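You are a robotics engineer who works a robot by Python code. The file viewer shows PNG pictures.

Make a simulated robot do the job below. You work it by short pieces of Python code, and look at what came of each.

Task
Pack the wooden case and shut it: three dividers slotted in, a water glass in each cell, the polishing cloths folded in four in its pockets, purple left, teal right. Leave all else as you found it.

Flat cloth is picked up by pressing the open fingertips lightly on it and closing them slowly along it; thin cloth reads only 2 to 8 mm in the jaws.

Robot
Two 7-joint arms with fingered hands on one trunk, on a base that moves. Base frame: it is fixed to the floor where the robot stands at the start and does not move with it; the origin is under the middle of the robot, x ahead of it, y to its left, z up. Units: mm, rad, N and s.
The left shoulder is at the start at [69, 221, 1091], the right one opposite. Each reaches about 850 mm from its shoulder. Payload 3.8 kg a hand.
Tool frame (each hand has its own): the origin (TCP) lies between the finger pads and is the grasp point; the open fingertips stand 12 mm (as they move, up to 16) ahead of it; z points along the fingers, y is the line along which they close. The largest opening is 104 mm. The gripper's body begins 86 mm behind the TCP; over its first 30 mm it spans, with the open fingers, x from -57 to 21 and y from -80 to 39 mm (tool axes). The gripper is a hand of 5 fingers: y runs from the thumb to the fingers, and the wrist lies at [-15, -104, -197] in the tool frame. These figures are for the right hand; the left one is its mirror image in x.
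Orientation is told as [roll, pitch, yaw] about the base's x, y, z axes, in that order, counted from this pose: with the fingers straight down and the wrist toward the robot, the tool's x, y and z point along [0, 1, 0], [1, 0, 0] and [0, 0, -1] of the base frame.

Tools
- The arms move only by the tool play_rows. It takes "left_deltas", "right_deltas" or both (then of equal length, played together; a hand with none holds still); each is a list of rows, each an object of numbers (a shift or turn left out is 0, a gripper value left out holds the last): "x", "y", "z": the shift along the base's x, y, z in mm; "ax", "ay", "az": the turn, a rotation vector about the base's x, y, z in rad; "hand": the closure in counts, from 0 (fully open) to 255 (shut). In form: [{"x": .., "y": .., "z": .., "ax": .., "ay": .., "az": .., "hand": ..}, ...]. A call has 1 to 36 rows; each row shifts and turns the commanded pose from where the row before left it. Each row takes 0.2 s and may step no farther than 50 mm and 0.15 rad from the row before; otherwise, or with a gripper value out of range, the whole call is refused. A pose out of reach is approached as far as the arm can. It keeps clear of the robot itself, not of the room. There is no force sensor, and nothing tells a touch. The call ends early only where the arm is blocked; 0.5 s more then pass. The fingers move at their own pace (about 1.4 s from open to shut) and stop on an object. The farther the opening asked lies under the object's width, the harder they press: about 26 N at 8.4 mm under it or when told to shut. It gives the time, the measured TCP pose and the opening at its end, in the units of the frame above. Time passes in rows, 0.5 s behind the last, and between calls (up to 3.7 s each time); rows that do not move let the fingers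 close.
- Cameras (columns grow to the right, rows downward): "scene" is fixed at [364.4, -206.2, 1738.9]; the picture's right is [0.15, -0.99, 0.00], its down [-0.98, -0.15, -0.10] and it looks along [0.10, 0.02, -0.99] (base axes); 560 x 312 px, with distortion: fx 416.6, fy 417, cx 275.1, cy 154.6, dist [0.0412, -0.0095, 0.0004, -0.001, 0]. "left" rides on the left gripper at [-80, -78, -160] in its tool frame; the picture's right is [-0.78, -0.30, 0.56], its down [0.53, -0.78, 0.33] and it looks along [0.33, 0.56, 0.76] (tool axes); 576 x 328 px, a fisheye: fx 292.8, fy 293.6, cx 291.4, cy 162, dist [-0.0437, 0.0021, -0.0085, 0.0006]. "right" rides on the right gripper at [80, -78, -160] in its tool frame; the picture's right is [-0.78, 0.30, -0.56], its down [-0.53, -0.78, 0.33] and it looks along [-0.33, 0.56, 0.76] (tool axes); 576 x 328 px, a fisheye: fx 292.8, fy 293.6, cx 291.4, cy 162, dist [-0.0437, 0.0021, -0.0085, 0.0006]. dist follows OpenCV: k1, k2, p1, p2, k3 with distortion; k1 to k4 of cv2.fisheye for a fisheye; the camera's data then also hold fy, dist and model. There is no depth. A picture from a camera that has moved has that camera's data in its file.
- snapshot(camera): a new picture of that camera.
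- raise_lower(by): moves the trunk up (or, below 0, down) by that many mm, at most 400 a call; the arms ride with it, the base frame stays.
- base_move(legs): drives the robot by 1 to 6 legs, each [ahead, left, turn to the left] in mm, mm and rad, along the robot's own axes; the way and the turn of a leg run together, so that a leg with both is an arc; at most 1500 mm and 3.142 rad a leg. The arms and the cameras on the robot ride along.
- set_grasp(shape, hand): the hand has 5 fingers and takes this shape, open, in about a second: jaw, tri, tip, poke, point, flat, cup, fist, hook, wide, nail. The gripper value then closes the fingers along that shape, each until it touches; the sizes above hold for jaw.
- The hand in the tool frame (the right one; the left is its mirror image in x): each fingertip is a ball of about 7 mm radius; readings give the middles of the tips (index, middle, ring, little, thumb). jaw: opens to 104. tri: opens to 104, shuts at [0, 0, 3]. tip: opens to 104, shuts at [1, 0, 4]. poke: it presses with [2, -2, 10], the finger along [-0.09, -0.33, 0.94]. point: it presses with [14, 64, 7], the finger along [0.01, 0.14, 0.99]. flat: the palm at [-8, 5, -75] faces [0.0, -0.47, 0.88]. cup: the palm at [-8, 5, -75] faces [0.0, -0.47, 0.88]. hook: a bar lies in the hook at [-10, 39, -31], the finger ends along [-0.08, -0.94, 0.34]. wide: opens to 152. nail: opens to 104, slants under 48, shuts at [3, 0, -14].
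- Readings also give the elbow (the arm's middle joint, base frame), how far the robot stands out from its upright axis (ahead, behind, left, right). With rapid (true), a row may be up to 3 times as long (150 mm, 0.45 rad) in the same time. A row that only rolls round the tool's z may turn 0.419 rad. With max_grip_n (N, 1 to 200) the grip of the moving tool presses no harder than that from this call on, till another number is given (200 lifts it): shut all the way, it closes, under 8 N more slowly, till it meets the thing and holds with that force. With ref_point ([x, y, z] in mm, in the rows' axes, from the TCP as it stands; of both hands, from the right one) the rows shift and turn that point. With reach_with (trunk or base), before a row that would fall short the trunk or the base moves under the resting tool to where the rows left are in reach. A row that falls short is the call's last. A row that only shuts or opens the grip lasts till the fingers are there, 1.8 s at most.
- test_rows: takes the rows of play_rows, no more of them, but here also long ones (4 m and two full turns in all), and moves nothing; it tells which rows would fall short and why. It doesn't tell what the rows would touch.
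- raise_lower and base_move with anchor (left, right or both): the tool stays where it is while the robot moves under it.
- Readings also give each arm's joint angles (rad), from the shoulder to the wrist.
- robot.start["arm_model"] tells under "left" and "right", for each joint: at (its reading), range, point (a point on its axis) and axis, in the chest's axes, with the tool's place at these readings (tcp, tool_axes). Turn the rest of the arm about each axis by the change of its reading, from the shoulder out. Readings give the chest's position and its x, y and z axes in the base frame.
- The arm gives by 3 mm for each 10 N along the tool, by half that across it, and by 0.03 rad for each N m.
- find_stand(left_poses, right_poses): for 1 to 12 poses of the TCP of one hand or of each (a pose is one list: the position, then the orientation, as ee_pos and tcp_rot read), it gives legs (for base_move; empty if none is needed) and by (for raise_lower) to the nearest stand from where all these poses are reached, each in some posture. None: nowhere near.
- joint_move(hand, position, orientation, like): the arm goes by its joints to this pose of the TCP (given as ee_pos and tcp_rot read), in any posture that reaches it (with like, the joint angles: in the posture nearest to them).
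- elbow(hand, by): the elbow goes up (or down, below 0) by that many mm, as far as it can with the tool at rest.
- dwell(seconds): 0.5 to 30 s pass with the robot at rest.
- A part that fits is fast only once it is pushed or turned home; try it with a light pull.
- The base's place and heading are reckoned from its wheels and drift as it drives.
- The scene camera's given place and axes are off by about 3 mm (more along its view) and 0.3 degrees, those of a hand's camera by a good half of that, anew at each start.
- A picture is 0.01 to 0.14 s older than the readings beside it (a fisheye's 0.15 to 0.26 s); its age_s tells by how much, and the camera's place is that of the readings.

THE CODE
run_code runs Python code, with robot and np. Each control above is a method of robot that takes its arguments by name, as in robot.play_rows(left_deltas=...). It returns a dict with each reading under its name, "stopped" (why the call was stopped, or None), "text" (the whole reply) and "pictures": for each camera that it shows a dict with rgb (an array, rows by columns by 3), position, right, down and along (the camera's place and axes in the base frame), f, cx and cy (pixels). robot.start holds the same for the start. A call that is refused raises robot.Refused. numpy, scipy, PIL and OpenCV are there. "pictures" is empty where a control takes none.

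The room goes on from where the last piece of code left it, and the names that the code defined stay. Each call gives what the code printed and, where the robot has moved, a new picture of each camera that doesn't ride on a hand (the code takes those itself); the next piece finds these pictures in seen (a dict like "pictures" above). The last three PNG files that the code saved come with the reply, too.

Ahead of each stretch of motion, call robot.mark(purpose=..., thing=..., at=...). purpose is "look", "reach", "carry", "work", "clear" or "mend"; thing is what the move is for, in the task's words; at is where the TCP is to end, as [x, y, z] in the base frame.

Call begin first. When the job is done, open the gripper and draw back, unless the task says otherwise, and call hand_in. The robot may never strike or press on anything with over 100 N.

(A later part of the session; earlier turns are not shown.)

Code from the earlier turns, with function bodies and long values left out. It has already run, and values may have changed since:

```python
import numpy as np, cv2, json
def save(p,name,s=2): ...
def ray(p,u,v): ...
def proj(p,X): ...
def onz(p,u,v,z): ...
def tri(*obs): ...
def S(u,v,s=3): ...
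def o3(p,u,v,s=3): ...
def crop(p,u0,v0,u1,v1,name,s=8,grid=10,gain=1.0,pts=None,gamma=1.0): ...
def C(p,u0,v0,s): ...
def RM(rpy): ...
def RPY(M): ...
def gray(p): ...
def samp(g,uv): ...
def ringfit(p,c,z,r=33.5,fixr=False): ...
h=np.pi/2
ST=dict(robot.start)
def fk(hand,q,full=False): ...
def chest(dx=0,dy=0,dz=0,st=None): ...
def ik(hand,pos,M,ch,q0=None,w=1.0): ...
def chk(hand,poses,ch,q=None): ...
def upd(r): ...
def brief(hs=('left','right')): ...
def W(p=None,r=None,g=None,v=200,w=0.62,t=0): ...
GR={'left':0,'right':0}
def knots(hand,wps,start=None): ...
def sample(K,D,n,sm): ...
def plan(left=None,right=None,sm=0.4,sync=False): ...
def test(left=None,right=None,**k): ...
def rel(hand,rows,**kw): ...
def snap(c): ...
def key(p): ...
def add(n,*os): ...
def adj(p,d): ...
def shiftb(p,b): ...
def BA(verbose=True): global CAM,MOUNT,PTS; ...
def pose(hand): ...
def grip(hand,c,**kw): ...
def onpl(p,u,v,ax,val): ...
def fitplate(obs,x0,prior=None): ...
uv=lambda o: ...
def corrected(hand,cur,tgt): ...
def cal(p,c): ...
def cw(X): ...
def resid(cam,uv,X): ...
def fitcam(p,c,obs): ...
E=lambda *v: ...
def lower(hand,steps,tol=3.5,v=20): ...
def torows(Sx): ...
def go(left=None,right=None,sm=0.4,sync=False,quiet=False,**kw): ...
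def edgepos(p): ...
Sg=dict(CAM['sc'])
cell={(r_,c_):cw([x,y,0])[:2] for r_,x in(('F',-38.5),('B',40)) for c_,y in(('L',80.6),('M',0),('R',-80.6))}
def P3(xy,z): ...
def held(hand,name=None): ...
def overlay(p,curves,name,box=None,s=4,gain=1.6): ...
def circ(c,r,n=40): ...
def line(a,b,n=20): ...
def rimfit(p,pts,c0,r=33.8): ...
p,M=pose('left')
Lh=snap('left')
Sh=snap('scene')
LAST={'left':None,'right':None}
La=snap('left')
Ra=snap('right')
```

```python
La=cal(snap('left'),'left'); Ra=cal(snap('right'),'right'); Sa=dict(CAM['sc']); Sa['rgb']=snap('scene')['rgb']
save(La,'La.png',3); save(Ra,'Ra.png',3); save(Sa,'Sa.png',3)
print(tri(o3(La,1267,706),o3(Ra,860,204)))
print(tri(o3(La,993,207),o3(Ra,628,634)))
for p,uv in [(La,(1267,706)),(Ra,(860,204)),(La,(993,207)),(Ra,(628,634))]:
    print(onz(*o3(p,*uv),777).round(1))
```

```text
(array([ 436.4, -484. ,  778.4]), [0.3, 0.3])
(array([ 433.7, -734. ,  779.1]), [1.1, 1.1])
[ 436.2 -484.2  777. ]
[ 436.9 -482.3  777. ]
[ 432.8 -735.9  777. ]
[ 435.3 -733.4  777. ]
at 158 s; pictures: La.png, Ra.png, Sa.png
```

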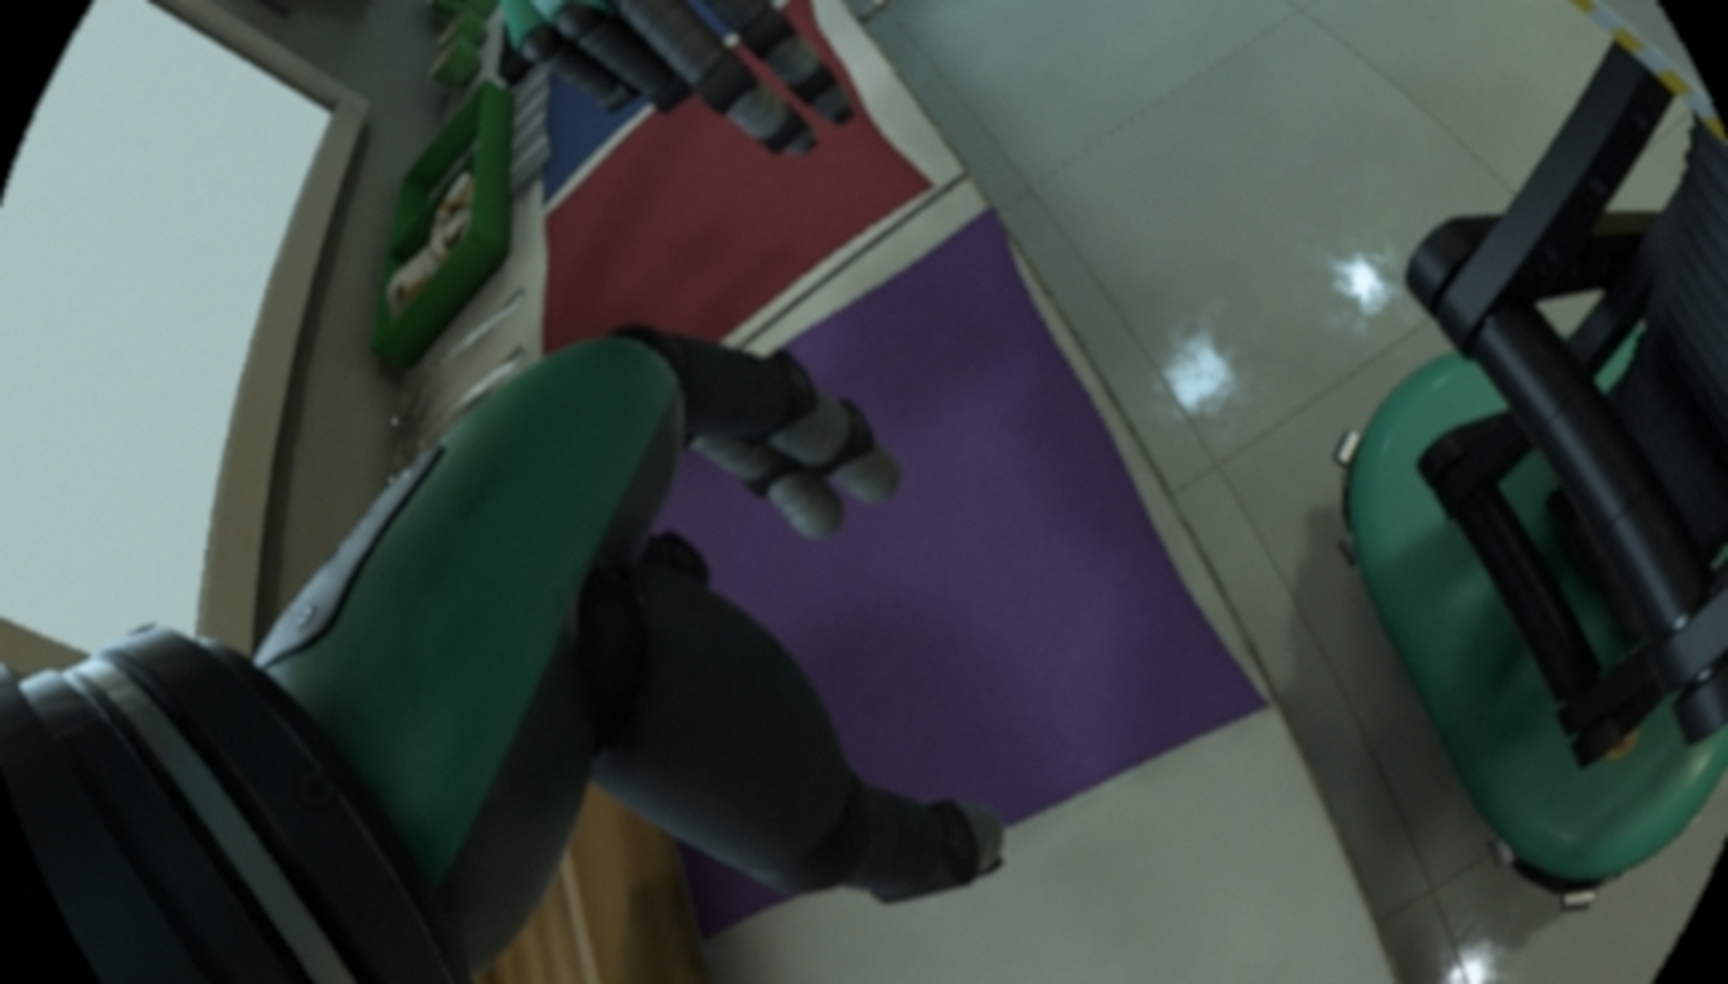

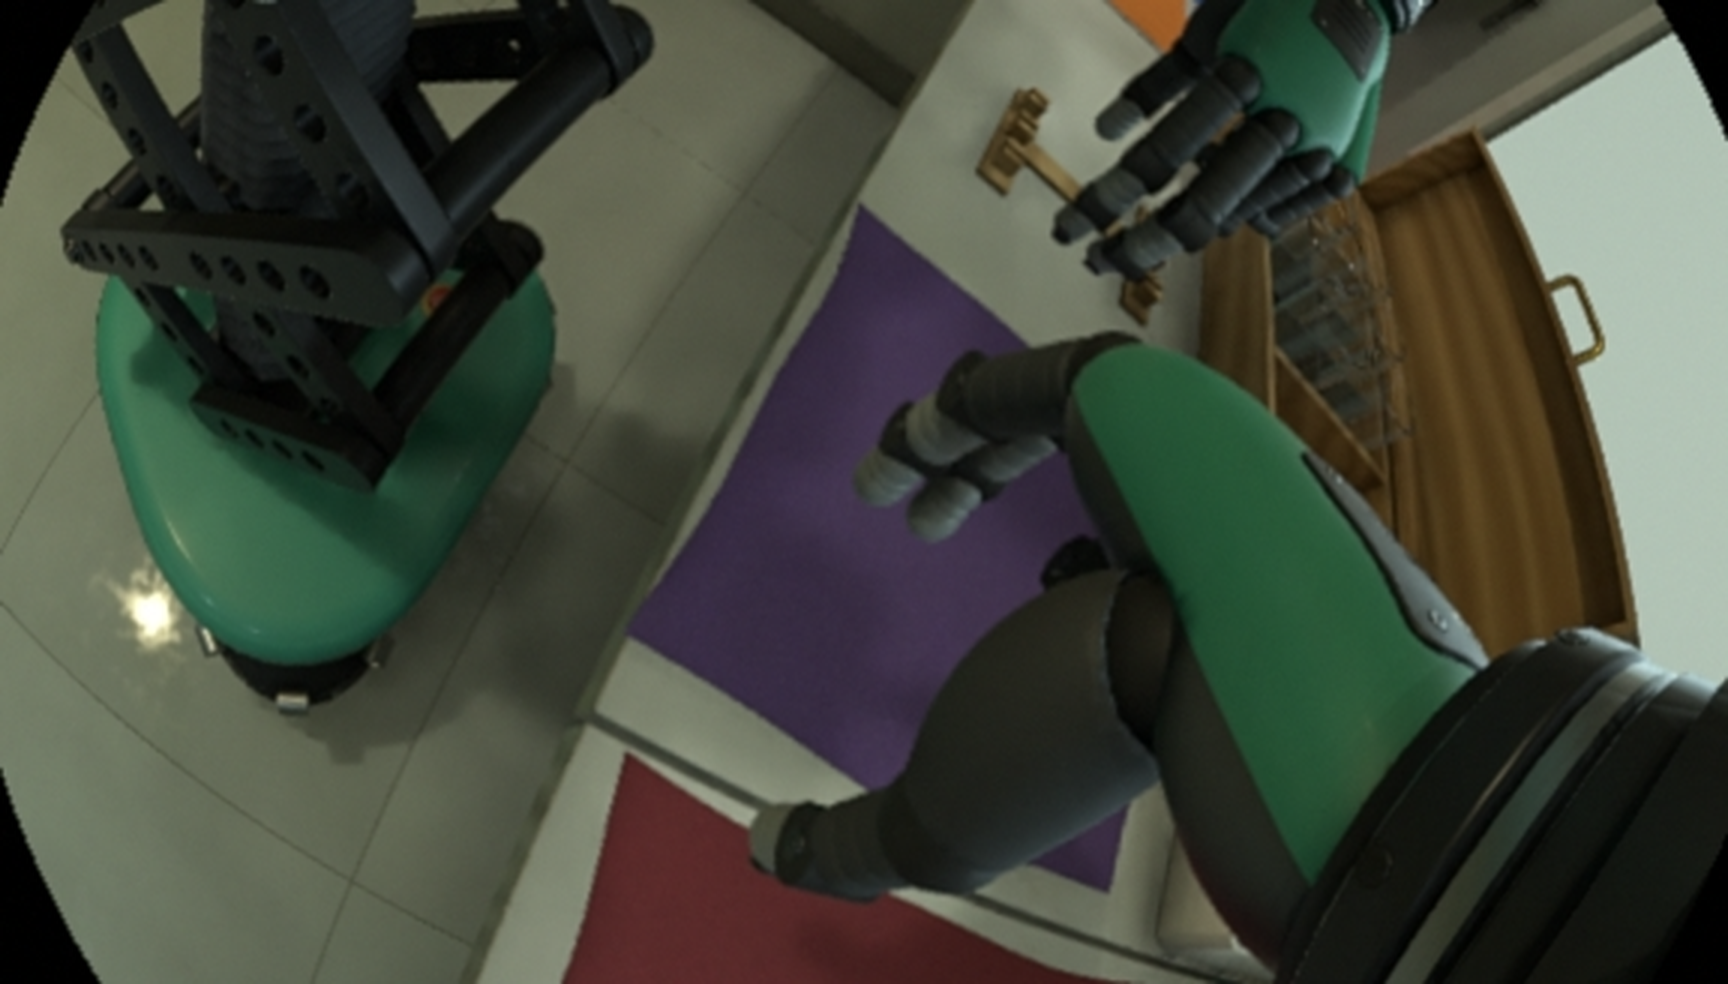

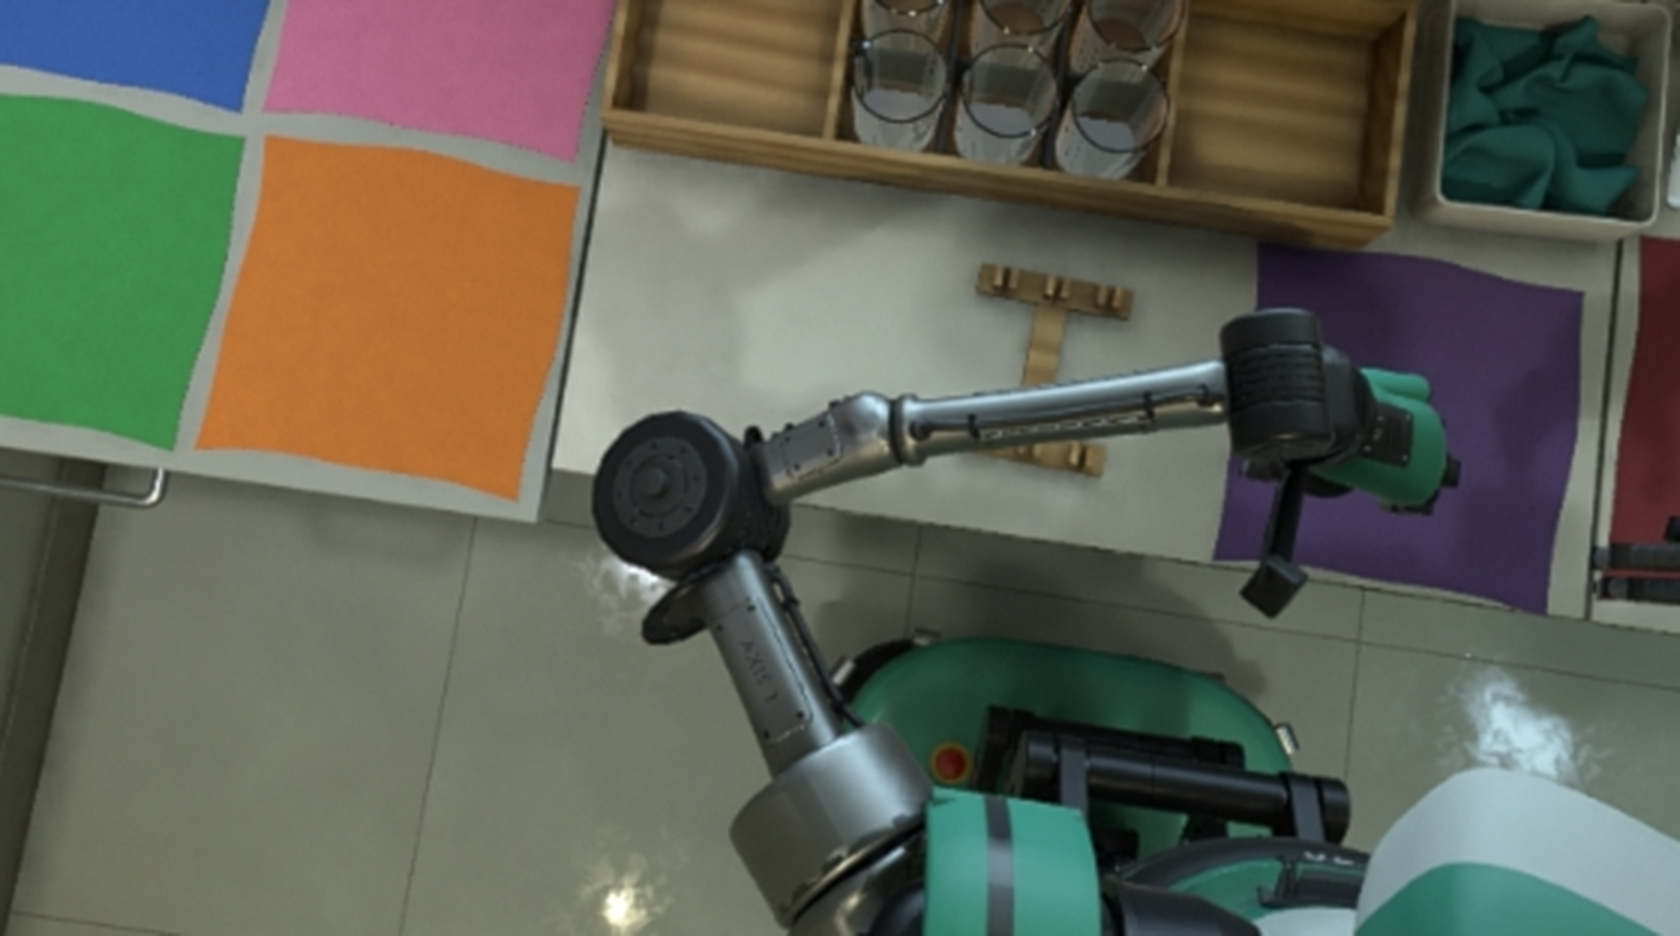

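```python
print(ST['left_fingertips'],ST['right_fingertips'])
DR=np.array([-2.5,3.5,0])
for uv in [(1258,243),(1256,300),(1228,455),(1222,500),(1213,558),(1583,292),(1582,370),(1576,440),(1562,500),(1551,560),(1546,612),(1420,255),(1500,278),(1350,568),(1450,592)]:
    print(uv,(onz(*o3(Sa,*uv),778)+DR).round(1))
for yw in (0.0,0.12):
    test(left=[W([562,-506,830],[0,0,-yw],157),W([562,-506,785]),W([570,-506,900]),W([665,-506,890]),W([570,-506,797],[0,-0.25,-yw])],
         right=[W([558,-713,830],[0,0,yw],157),W([558,-713,785]),W([570,-713,900]),W([665,-713,890]),W([570,-713,797],[0,-0.25,yw])],sync=True)
print(RM([0,-0.25,0]))
```

```text
[[-8.8, 44.2, 4.0], [9.2, 45.1, 3.7], [25.2, -6.4, -54.9], [36.2, -8.1, -62.5], [0.1, -46.1, 3.4]] [[8.7, 44.0, 4.3], [-9.2, 44.8, 3.8], [-24.7, -7.2, -56.2], [-36.1, -9.4, -61.5], [-0.4, -46.2, 2.7]]
(1258, 243) [ 685.4 -488.3  778. ]
(1256, 300) [ 640.2 -492.2  778. ]
(1228, 455) [ 516.5 -485.4  778. ]
(1222, 500) [ 481.4 -484.9  778. ]
(1213, 558) [ 436.3 -483.4  778. ]
(1583, 292) [ 682.4 -737.4  778. ]
(1582, 370) [ 621.7 -742.3  778. ]
(1576, 440) [ 567.2 -742.9  778. ]
(1562, 500) [ 520.  -736.8  778. ]
(1551, 560) [ 473.5 -732.8  778. ]
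(1546, 612) [ 434.1 -732.6  778. ]
(1420, 255) [ 693.8 -612.5  778. ]
(1500, 278) [ 684.4 -674.5  778. ]
(1350, 568) [ 444.5 -586.1  778. ]
(1450, 592) [ 438.  -661.4  778. ]
every row is in reach
left fingertips at the last pose, as now bent (base frame): [[614.0, -514.0, 805.0], [615.0, -496.0, 805.0], [551.0, -480.0, 850.0], [548.0, -468.0, 856.0], [527.0, -505.0, 784.0]]
right fingertips at the last pose, as now bent (base frame): [[614.0, -704.0, 804.0], [615.0, -721.0, 804.0], [550.0, -737.0, 849.0], [547.0, -748.0, 854.0], [527.0, -712.0, 782.0]]
every row is in reach
left fingertips at the last pose, as now bent (base frame): [[613.0, -519.0, 805.0], [616.0, -501.0, 805.0], [553.0, -478.0, 849.0], [552.0, -465.0, 856.0], [527.0, -500.0, 784.0]]
right fingertips at the last pose, as now bent (base frame): [[613.0, -700.0, 804.0], [616.0, -716.0, 805.0], [553.0, -740.0, 850.0], [551.0, -751.0, 854.0], [527.0, -718.0, 783.0]]
[[ 0.          0.96891242  0.24740396]
 [ 1.          0.          0.        ]
 [ 0.          0.24740396 -0.96891242]]
at 158 s; pictures: scene
```

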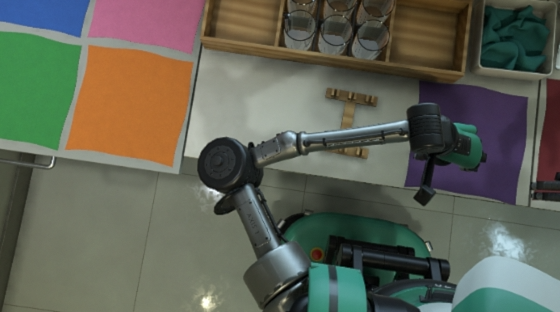

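```python
LAST['left']=None; LAST['right']=None
robot.mark(purpose='reach',thing='purple cloth',at=[563,-511,787])
go(left=[W([555,-509,835],[0,0,-0.1],155),W([563,-511,796],v=80),W(t=0.2)],
   right=[W([550,-724,835],[0,0,0.1],155),W([561,-720,796],v=80),W(t=0.2)],sync=True)
print(ST['left_fingertips'],ST['right_fingertips'])
La=cal(snap('left'),'left'); Ra=cal(snap('right'),'right')
save(La,'La.png',2); save(Ra,'Ra.png',2)
```

```text
left [566.1, -509.9, 796.1] [-0.003, 0.002, -0.102] w 41.4 q [1.18, 0.52, -1.33, 2.13, 0.45, -1.62, 1.31] el [410.5, -162.3, 942.8]
right [560.6, -719.8, 796.8] [0.003, 0.003, 0.104] w 41.3 q [0.43, 1.2, -0.51, 2.37, 0.65, -1.22, 0.89] el [240.9, -991.9, 980.4]
t 162.8 stopped None chest [147.5, -503.2, 1097.8]
[[-9.2, 27.1, 4.2], [9.1, 27.4, 4.0], [25.2, -6.4, -54.9], [36.8, -8.3, -60.6], [0.0, -28.0, 3.2]] [[7.6, 26.8, 3.9], [-9.3, 27.0, 3.8], [-24.2, -8.1, -55.5], [-37.1, -7.6, -61.7], [-0.2, -27.6, 2.6]]
at 163 s; pictures: scene, La.png, Ra.png
```

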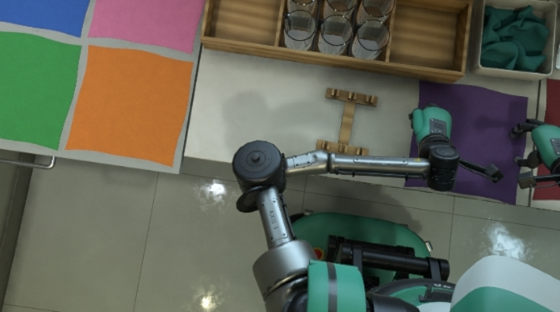

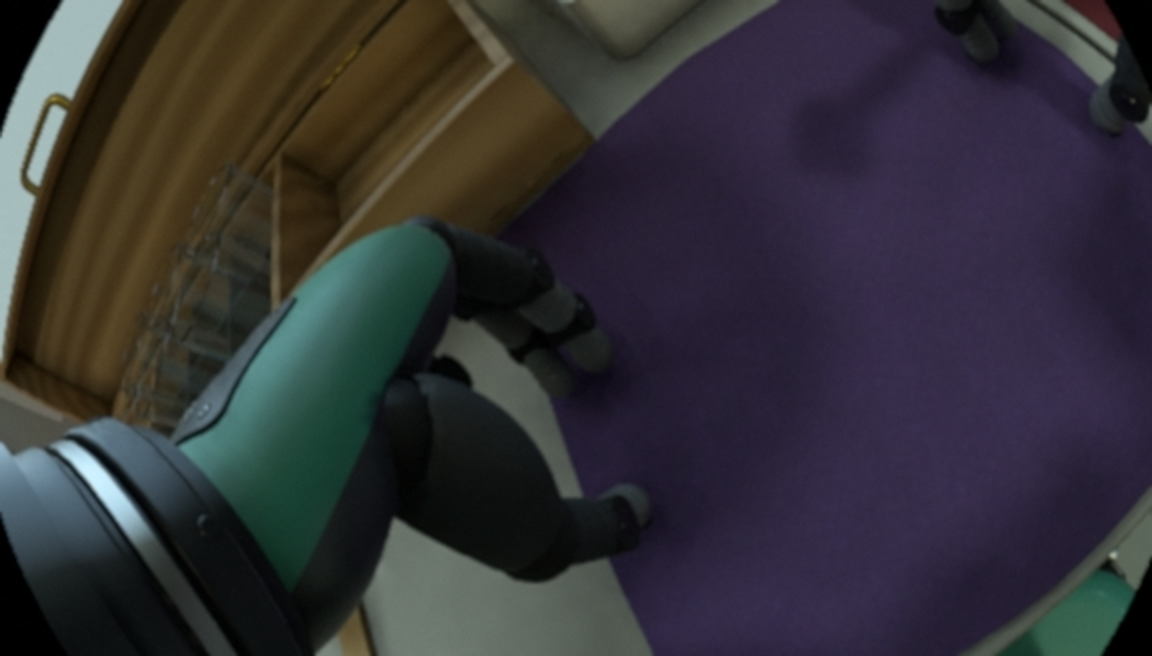

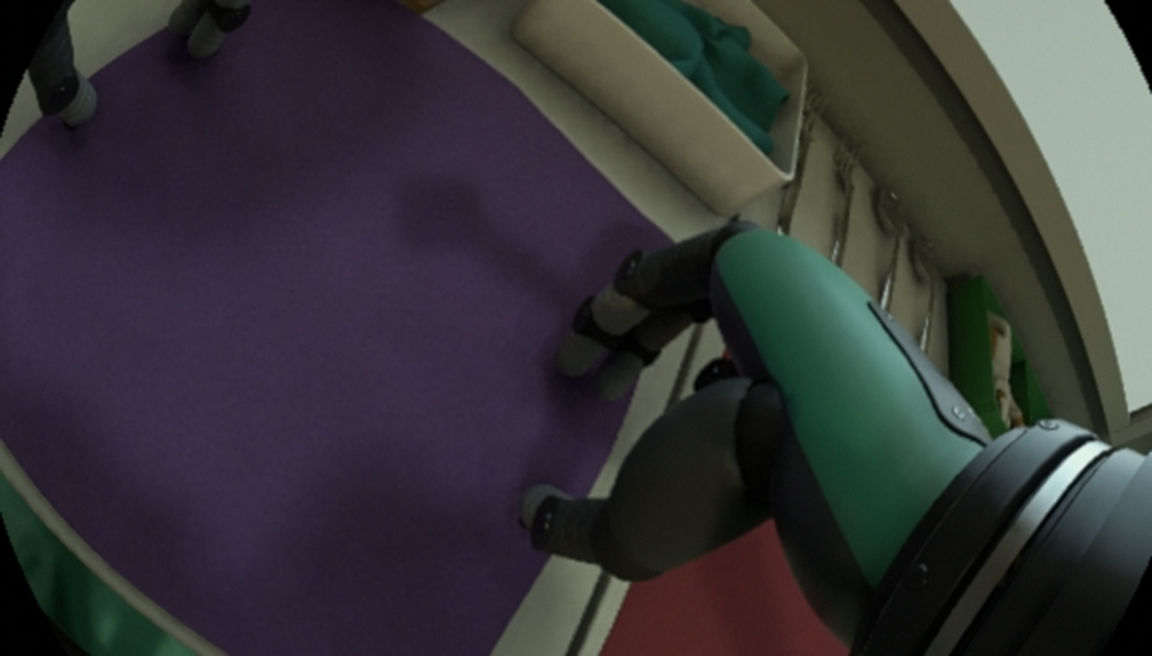

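```python
go(left=[W([563,-511,786],v=20)],right=[W([561,-720,786],v=20)],sync=True,sm=0.2)
print(ST['left_fingertips'],ST['right_fingertips'])
La=cal(snap('left'),'left'); Ra=cal(snap('right'),'right')
crop(La,220,130,380,300,'a.png',5,gain=1.8,gamma=0.8); crop(Ra,200,130,360,300,'b.png',5,gain=1.8,gamma=0.8)
```

```text
left [563.5, -509.8, 792.5] [-0.003, -0.004, -0.104] w 42.1 q [1.16, 0.52, -1.34, 2.12, 0.43, -1.61, 1.31] el [411.2, -158.5, 938.6]
right [561.9, -720.5, 791.9] [0.002, 0.0, 0.103] w 42.4 q [0.43, 1.18, -0.52, 2.36, 0.63, -1.21, 0.88] el [242.1, -989.0, 976.0]
t 163.8 stopped None chest [146.1, -503.4, 1099.1]
[[-9.2, 27.1, 4.2], [9.1, 27.4, 4.0], [25.2, -6.4, -54.9], [36.8, -8.3, -60.6], [-0.5, -29.0, 2.3]] [[7.7, 26.4, 3.3], [-9.0, 27.6, 1.9], [-24.2, -8.1, -55.5], [-37.1, -7.6, -61.7], [-1.0, -28.9, 3.4]]
at 164 s; pictures: scene, a.png, b.png
```

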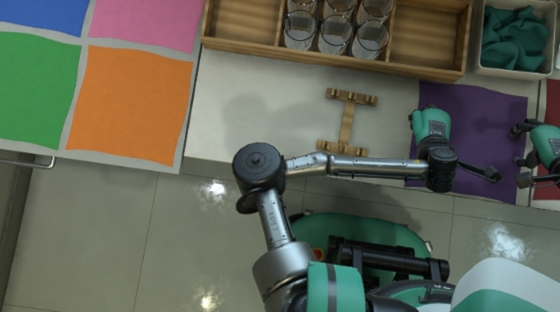

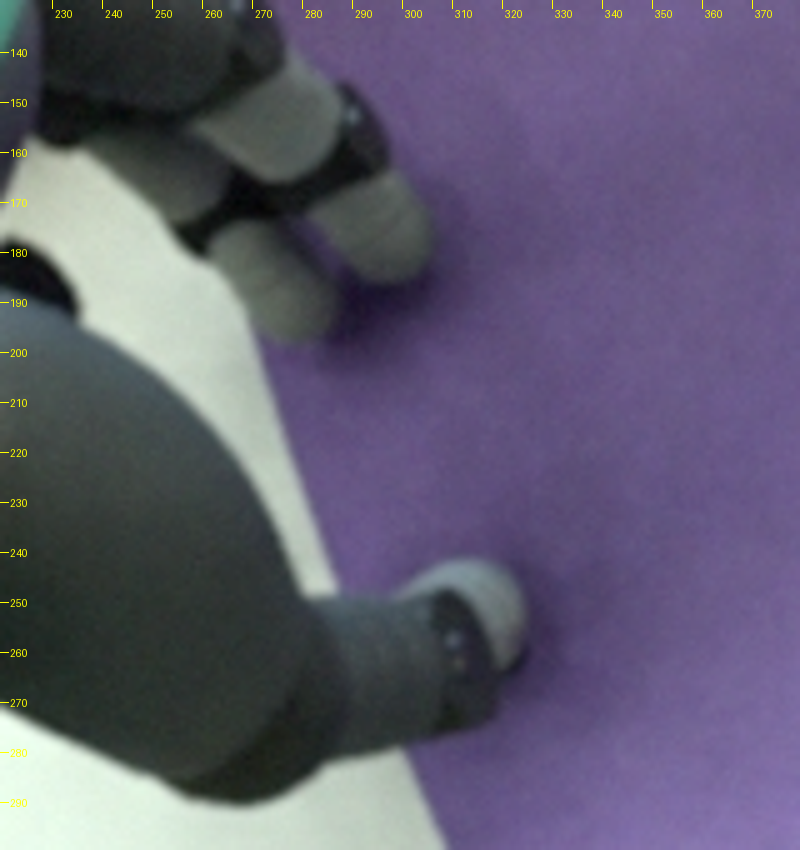

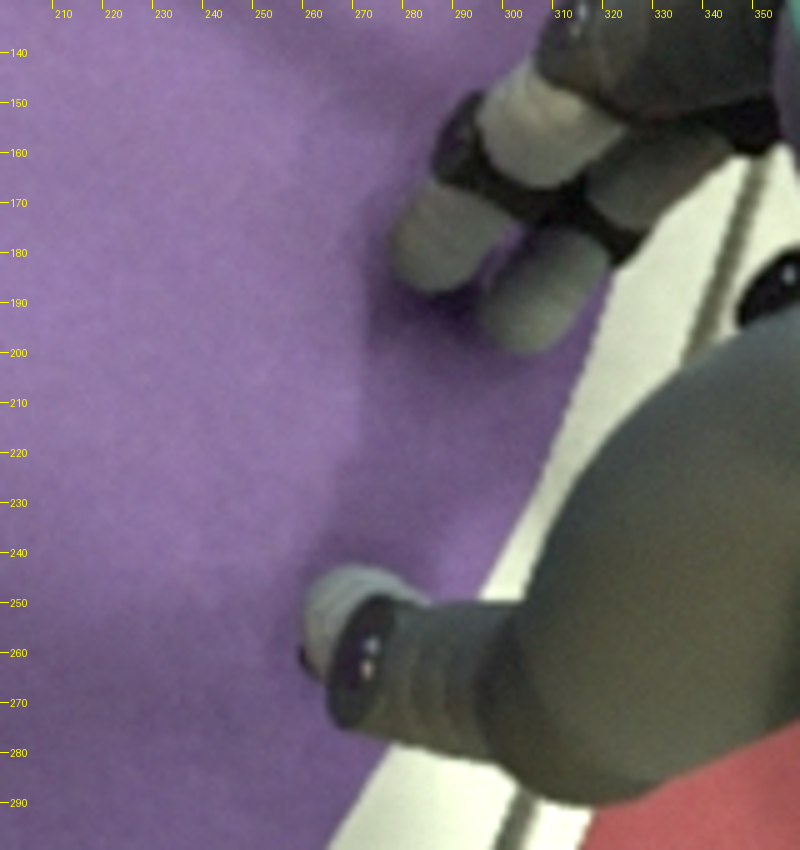

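```python
robot.mark(purpose='work',thing='purple cloth',at=[563,-511,791])
rows=[{'z':2.0},{'z':2.0}]+[{'hand':int(c)} for c in np.linspace(155,255,9)[1:]]+[{}]
r=upd(robot.play_rows(left_deltas=rows,right_deltas=rows,max_grip_n=20))
for hd in ('left','right'):
    GR[hd]=255; LAST[hd]=(LAST[hd][0]+[0,0,4],LAST[hd][1])
brief(); print(ST['left_fingertips'],ST['right_fingertips'])
La=cal(snap('left'),'left'); Ra=cal(snap('right'),'right')
crop(La,150,0,576,328,'a.png',3,gain=1.8,gamma=0.8); crop(Ra,0,0,426,328,'b.png',3,gain=1.8,gamma=0.8)
```

```text
left [563.4, -510.8, 791.5] [-0.003, -0.001, -0.103] w 2.2 q [1.16, 0.52, -1.34, 2.12, 0.43, -1.61, 1.31] el [410.9, -162.7, 942.5]
right [563.6, -719.0, 792.4] [0.004, -0.002, 0.103] w 5.2 q [0.42, 1.19, -0.51, 2.37, 0.63, -1.21, 0.89] el [240.3, -988.8, 977.0]
t 167.9 stopped None chest [148.2, -503.6, 1097.2]
[[-9.1, 5.9, 3.1], [8.7, 3.0, 0.7], [25.3, -3.7, -66.0], [36.8, -5.8, -71.0], [-0.3, 1.0, -1.2]] [[7.9, 8.6, 4.5], [-10.2, 5.9, 2.4], [-25.8, -4.2, -64.7], [-36.9, -5.6, -71.0], [2.6, -5.3, 0.7]]
at 168 s; pictures: scene, a.png, b.png
```

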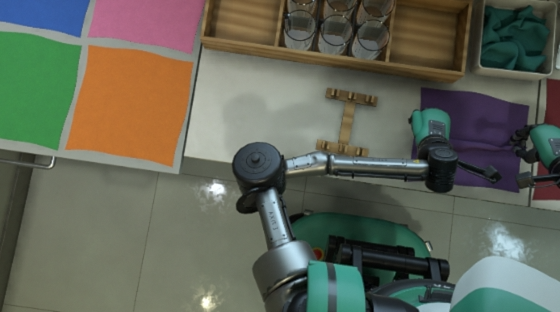

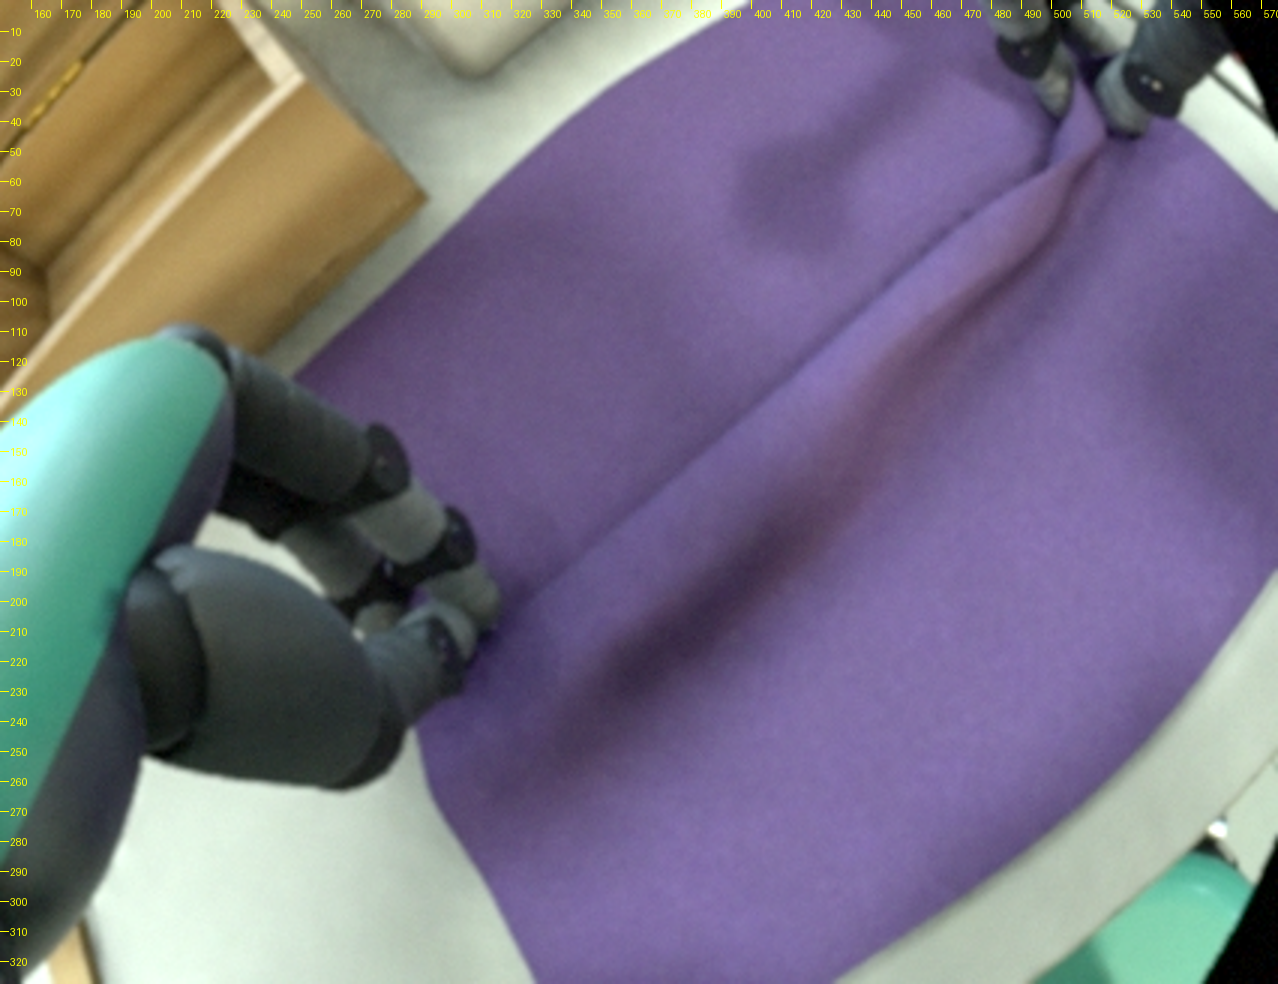

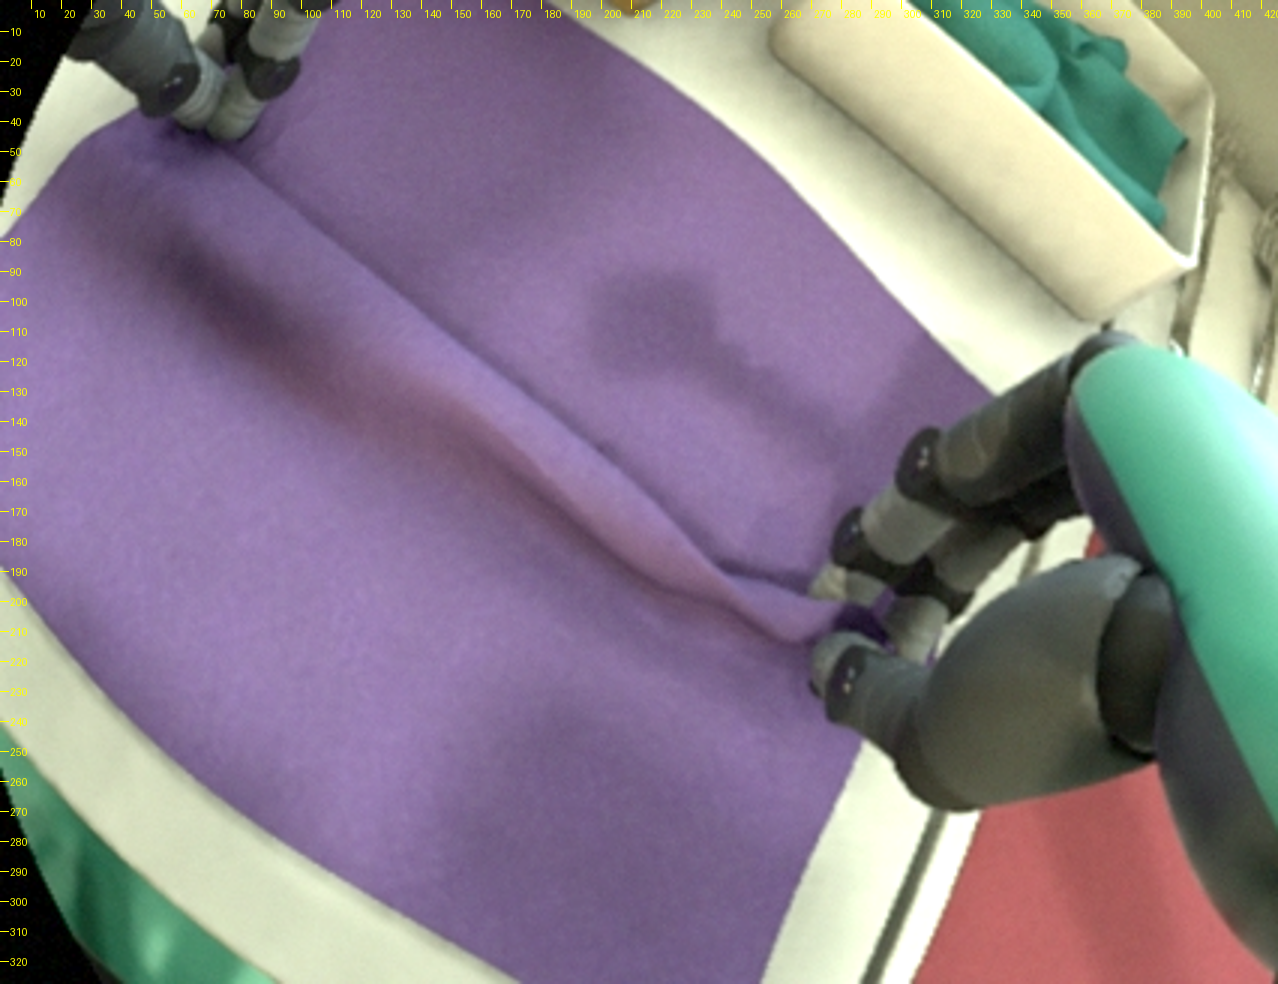

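```python
Sa=dict(CAM['sc']); Sa['rgb']=snap('scene')['rgb']
crop(Sa,390,70,560,215,'s.png',7,gain=1.6,gamma=0.8)
crop(Ra,10,0,130,90,'b.png',9,gain=1.8,gamma=0.8)
crop(La,240,160,360,280,'a.png',8,gain=2.0,gamma=0.8)
```

```text
at 168 s; pictures: s.png, b.png, a.png
```

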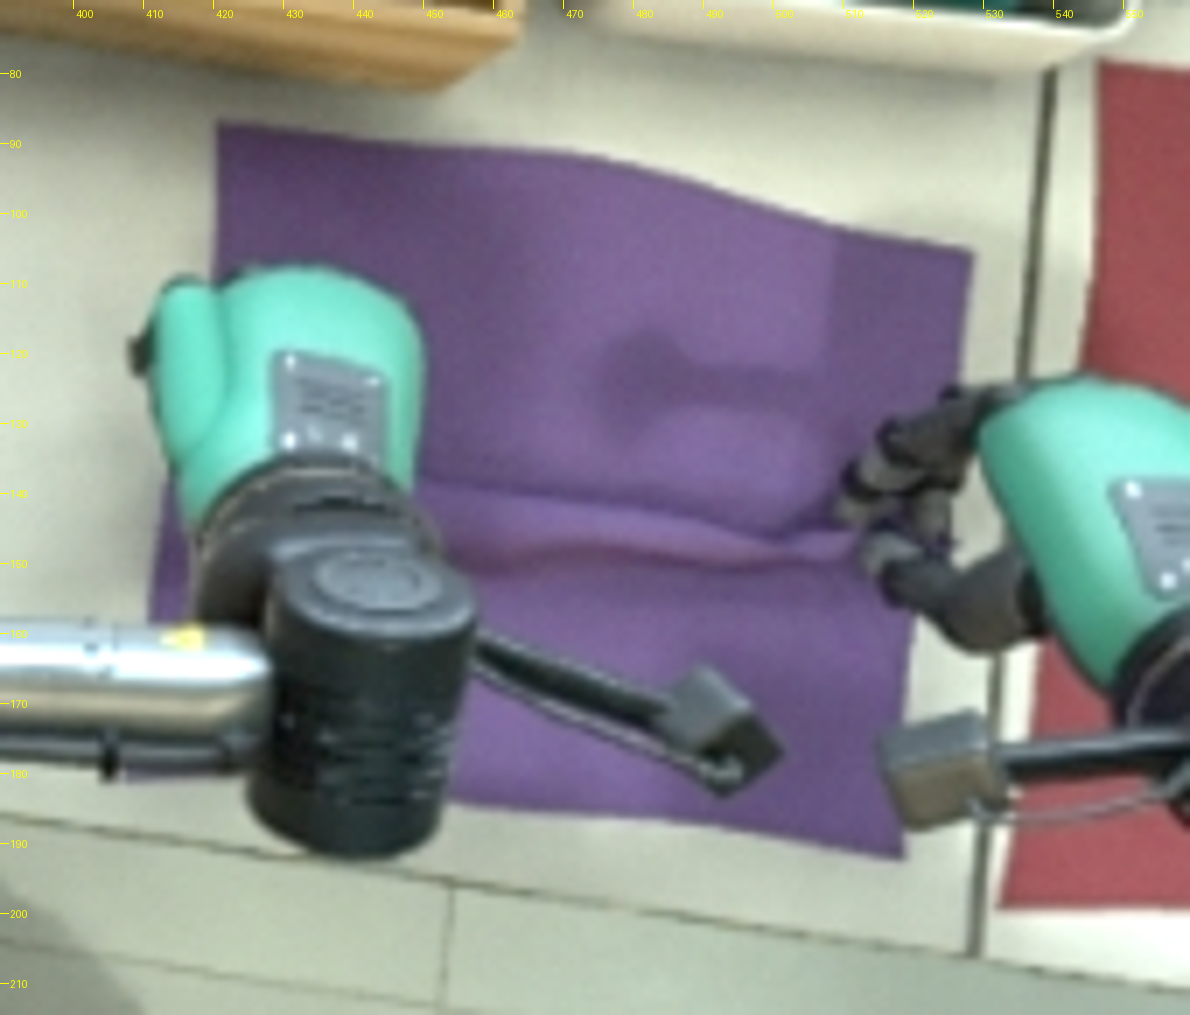

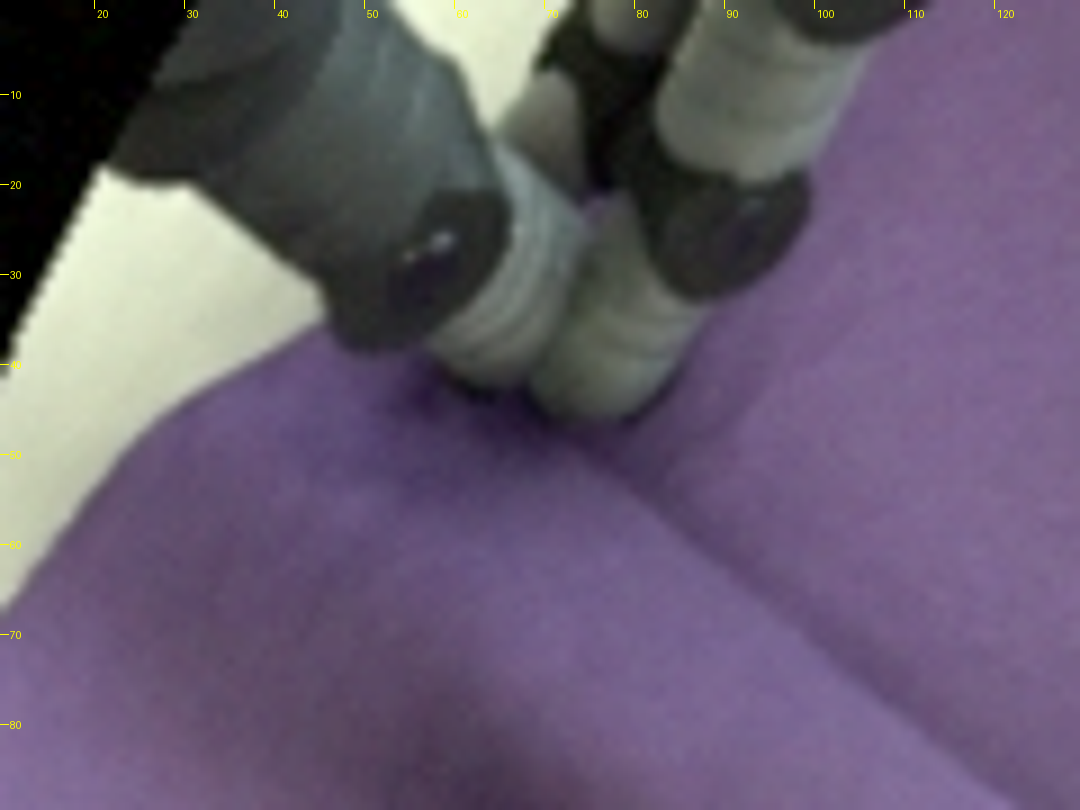

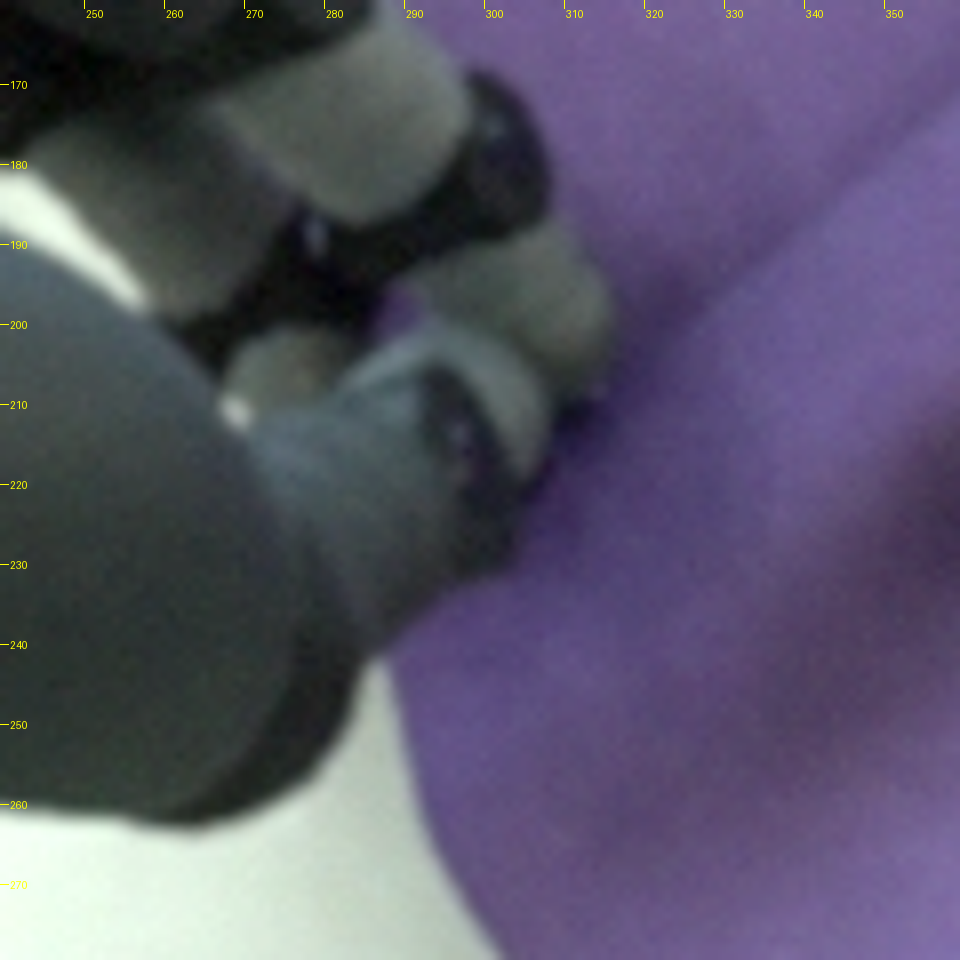

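```python
c=C(Sa,390,70,7)
for n,uv in dict(FL=(217,121),FR=(973,252),NR=(905,858),NLish=(125,781),Le=(150,612)).items(): print(n,(onz(*c(*uv),778)+DR).round(1))
ca=C(La,240,160,8); cb=C(Ra,10,0,9)
print('crest',tri(ca(432,830),cb(150,420)))
print('foot near', onz(*ca(500,958),778), onz(*cb(2,612),778))
for y in (-495,-510,-530):
    print([ (x,proj(La,np.array([[x,y,778.]]))[0].round(0).tolist()) for x in (490,505,520,535,550,565)])
```

```text
FL [ 671.4 -493.5  778. ]
FR [ 662.9 -741.9  778. ]
NR [ 461.3 -738.6  778. ]
NLish [ 447.9 -489.7  778. ]
Le [ 504.3 -491.2  778. ]
crest (array([ 535.3, -493.1,  788.9]), [0.6, 0.6])
foot near [ 526.56179279 -487.86559458  778.        ] [ 517.19946868 -488.38760454  778.        ]
[(490, [333.0, 322.0]), (505, [323.0, 302.0]), (520, [314.0, 283.0]), (535, [305.0, 264.0]), (550, [297.0, 245.0]), (565, [289.0, 228.0])]
[(490, [352.0, 312.0]), (505, [342.0, 292.0]), (520, [332.0, 272.0]), (535, [323.0, 253.0]), (550, [313.0, 234.0]), (565, [305.0, 216.0])]
[(490, [380.0, 297.0]), (505, [369.0, 276.0]), (520, [358.0, 256.0]), (535, [347.0, 236.0]), (550, [337.0, 218.0]), (565, [327.0, 200.0])]
at 168 s; pictures: none, as the robot has not moved
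```

```python
robot.mark(purpose='mend',thing='purple cloth',at=[556,-512,790])
go(left=[W([562,-511,805],v=50),W([556,-513,808],[0,-0.025,-0.1],126,t=0.8),W([556,-513,797],v=40),W([556,-513,789],v=20)],sm=0.2)
print(ST['left_fingertips'])
Ra=cal(snap('right'),'right'); crop(Ra,0,0,160,110,'b0.png',6,gain=1.8,gamma=0.8)
rel('left',[{'hand':int(c)} for c in np.linspace(126,255,10)[1:]]+[{}],max_grip_n=20)
print(ST['left_fingertips'],ST['right_width'])
La=cal(snap('left'),'left'); Ra=cal(snap('right'),'right')
crop(La,150,0,576,328,'a.png',3,gain=1.8,gamma=0.8); crop(Ra,0,0,426,328,'b.png',3,gain=1.8,gamma=0.8)
```

```text
left [555.8, -513.4, 792.9] [0.004, -0.024, -0.102] w 52.0 q [1.17, 0.51, -1.36, 2.15, 0.4, -1.63, 1.34] el [411.4, -165.7, 940.8]
t 170.4 stopped None chest [148.0, -503.6, 1097.1]
[[-9.1, 33.0, 4.5], [8.0, 33.8, 3.1], [25.3, -7.9, -55.6], [37.6, -7.5, -61.4], [0.6, -34.9, 3.1]]
left [556.6, -512.1, 792.7] [0.0, -0.03, -0.102] w 6.8 q [1.17, 0.52, -1.37, 2.15, 0.39, -1.63, 1.35] el [410.6, -163.6, 941.2]
t 174.4 stopped None chest [148.2, -503.6, 1097.1]
[[-9.0, 9.6, 2.3], [10.3, 5.6, 2.2], [25.5, -4.2, -64.8], [36.8, -4.8, -70.1], [-2.9, -3.5, -0.5]] 4.9
at 174 s; pictures: scene, b0.png, a.png, b.png
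```

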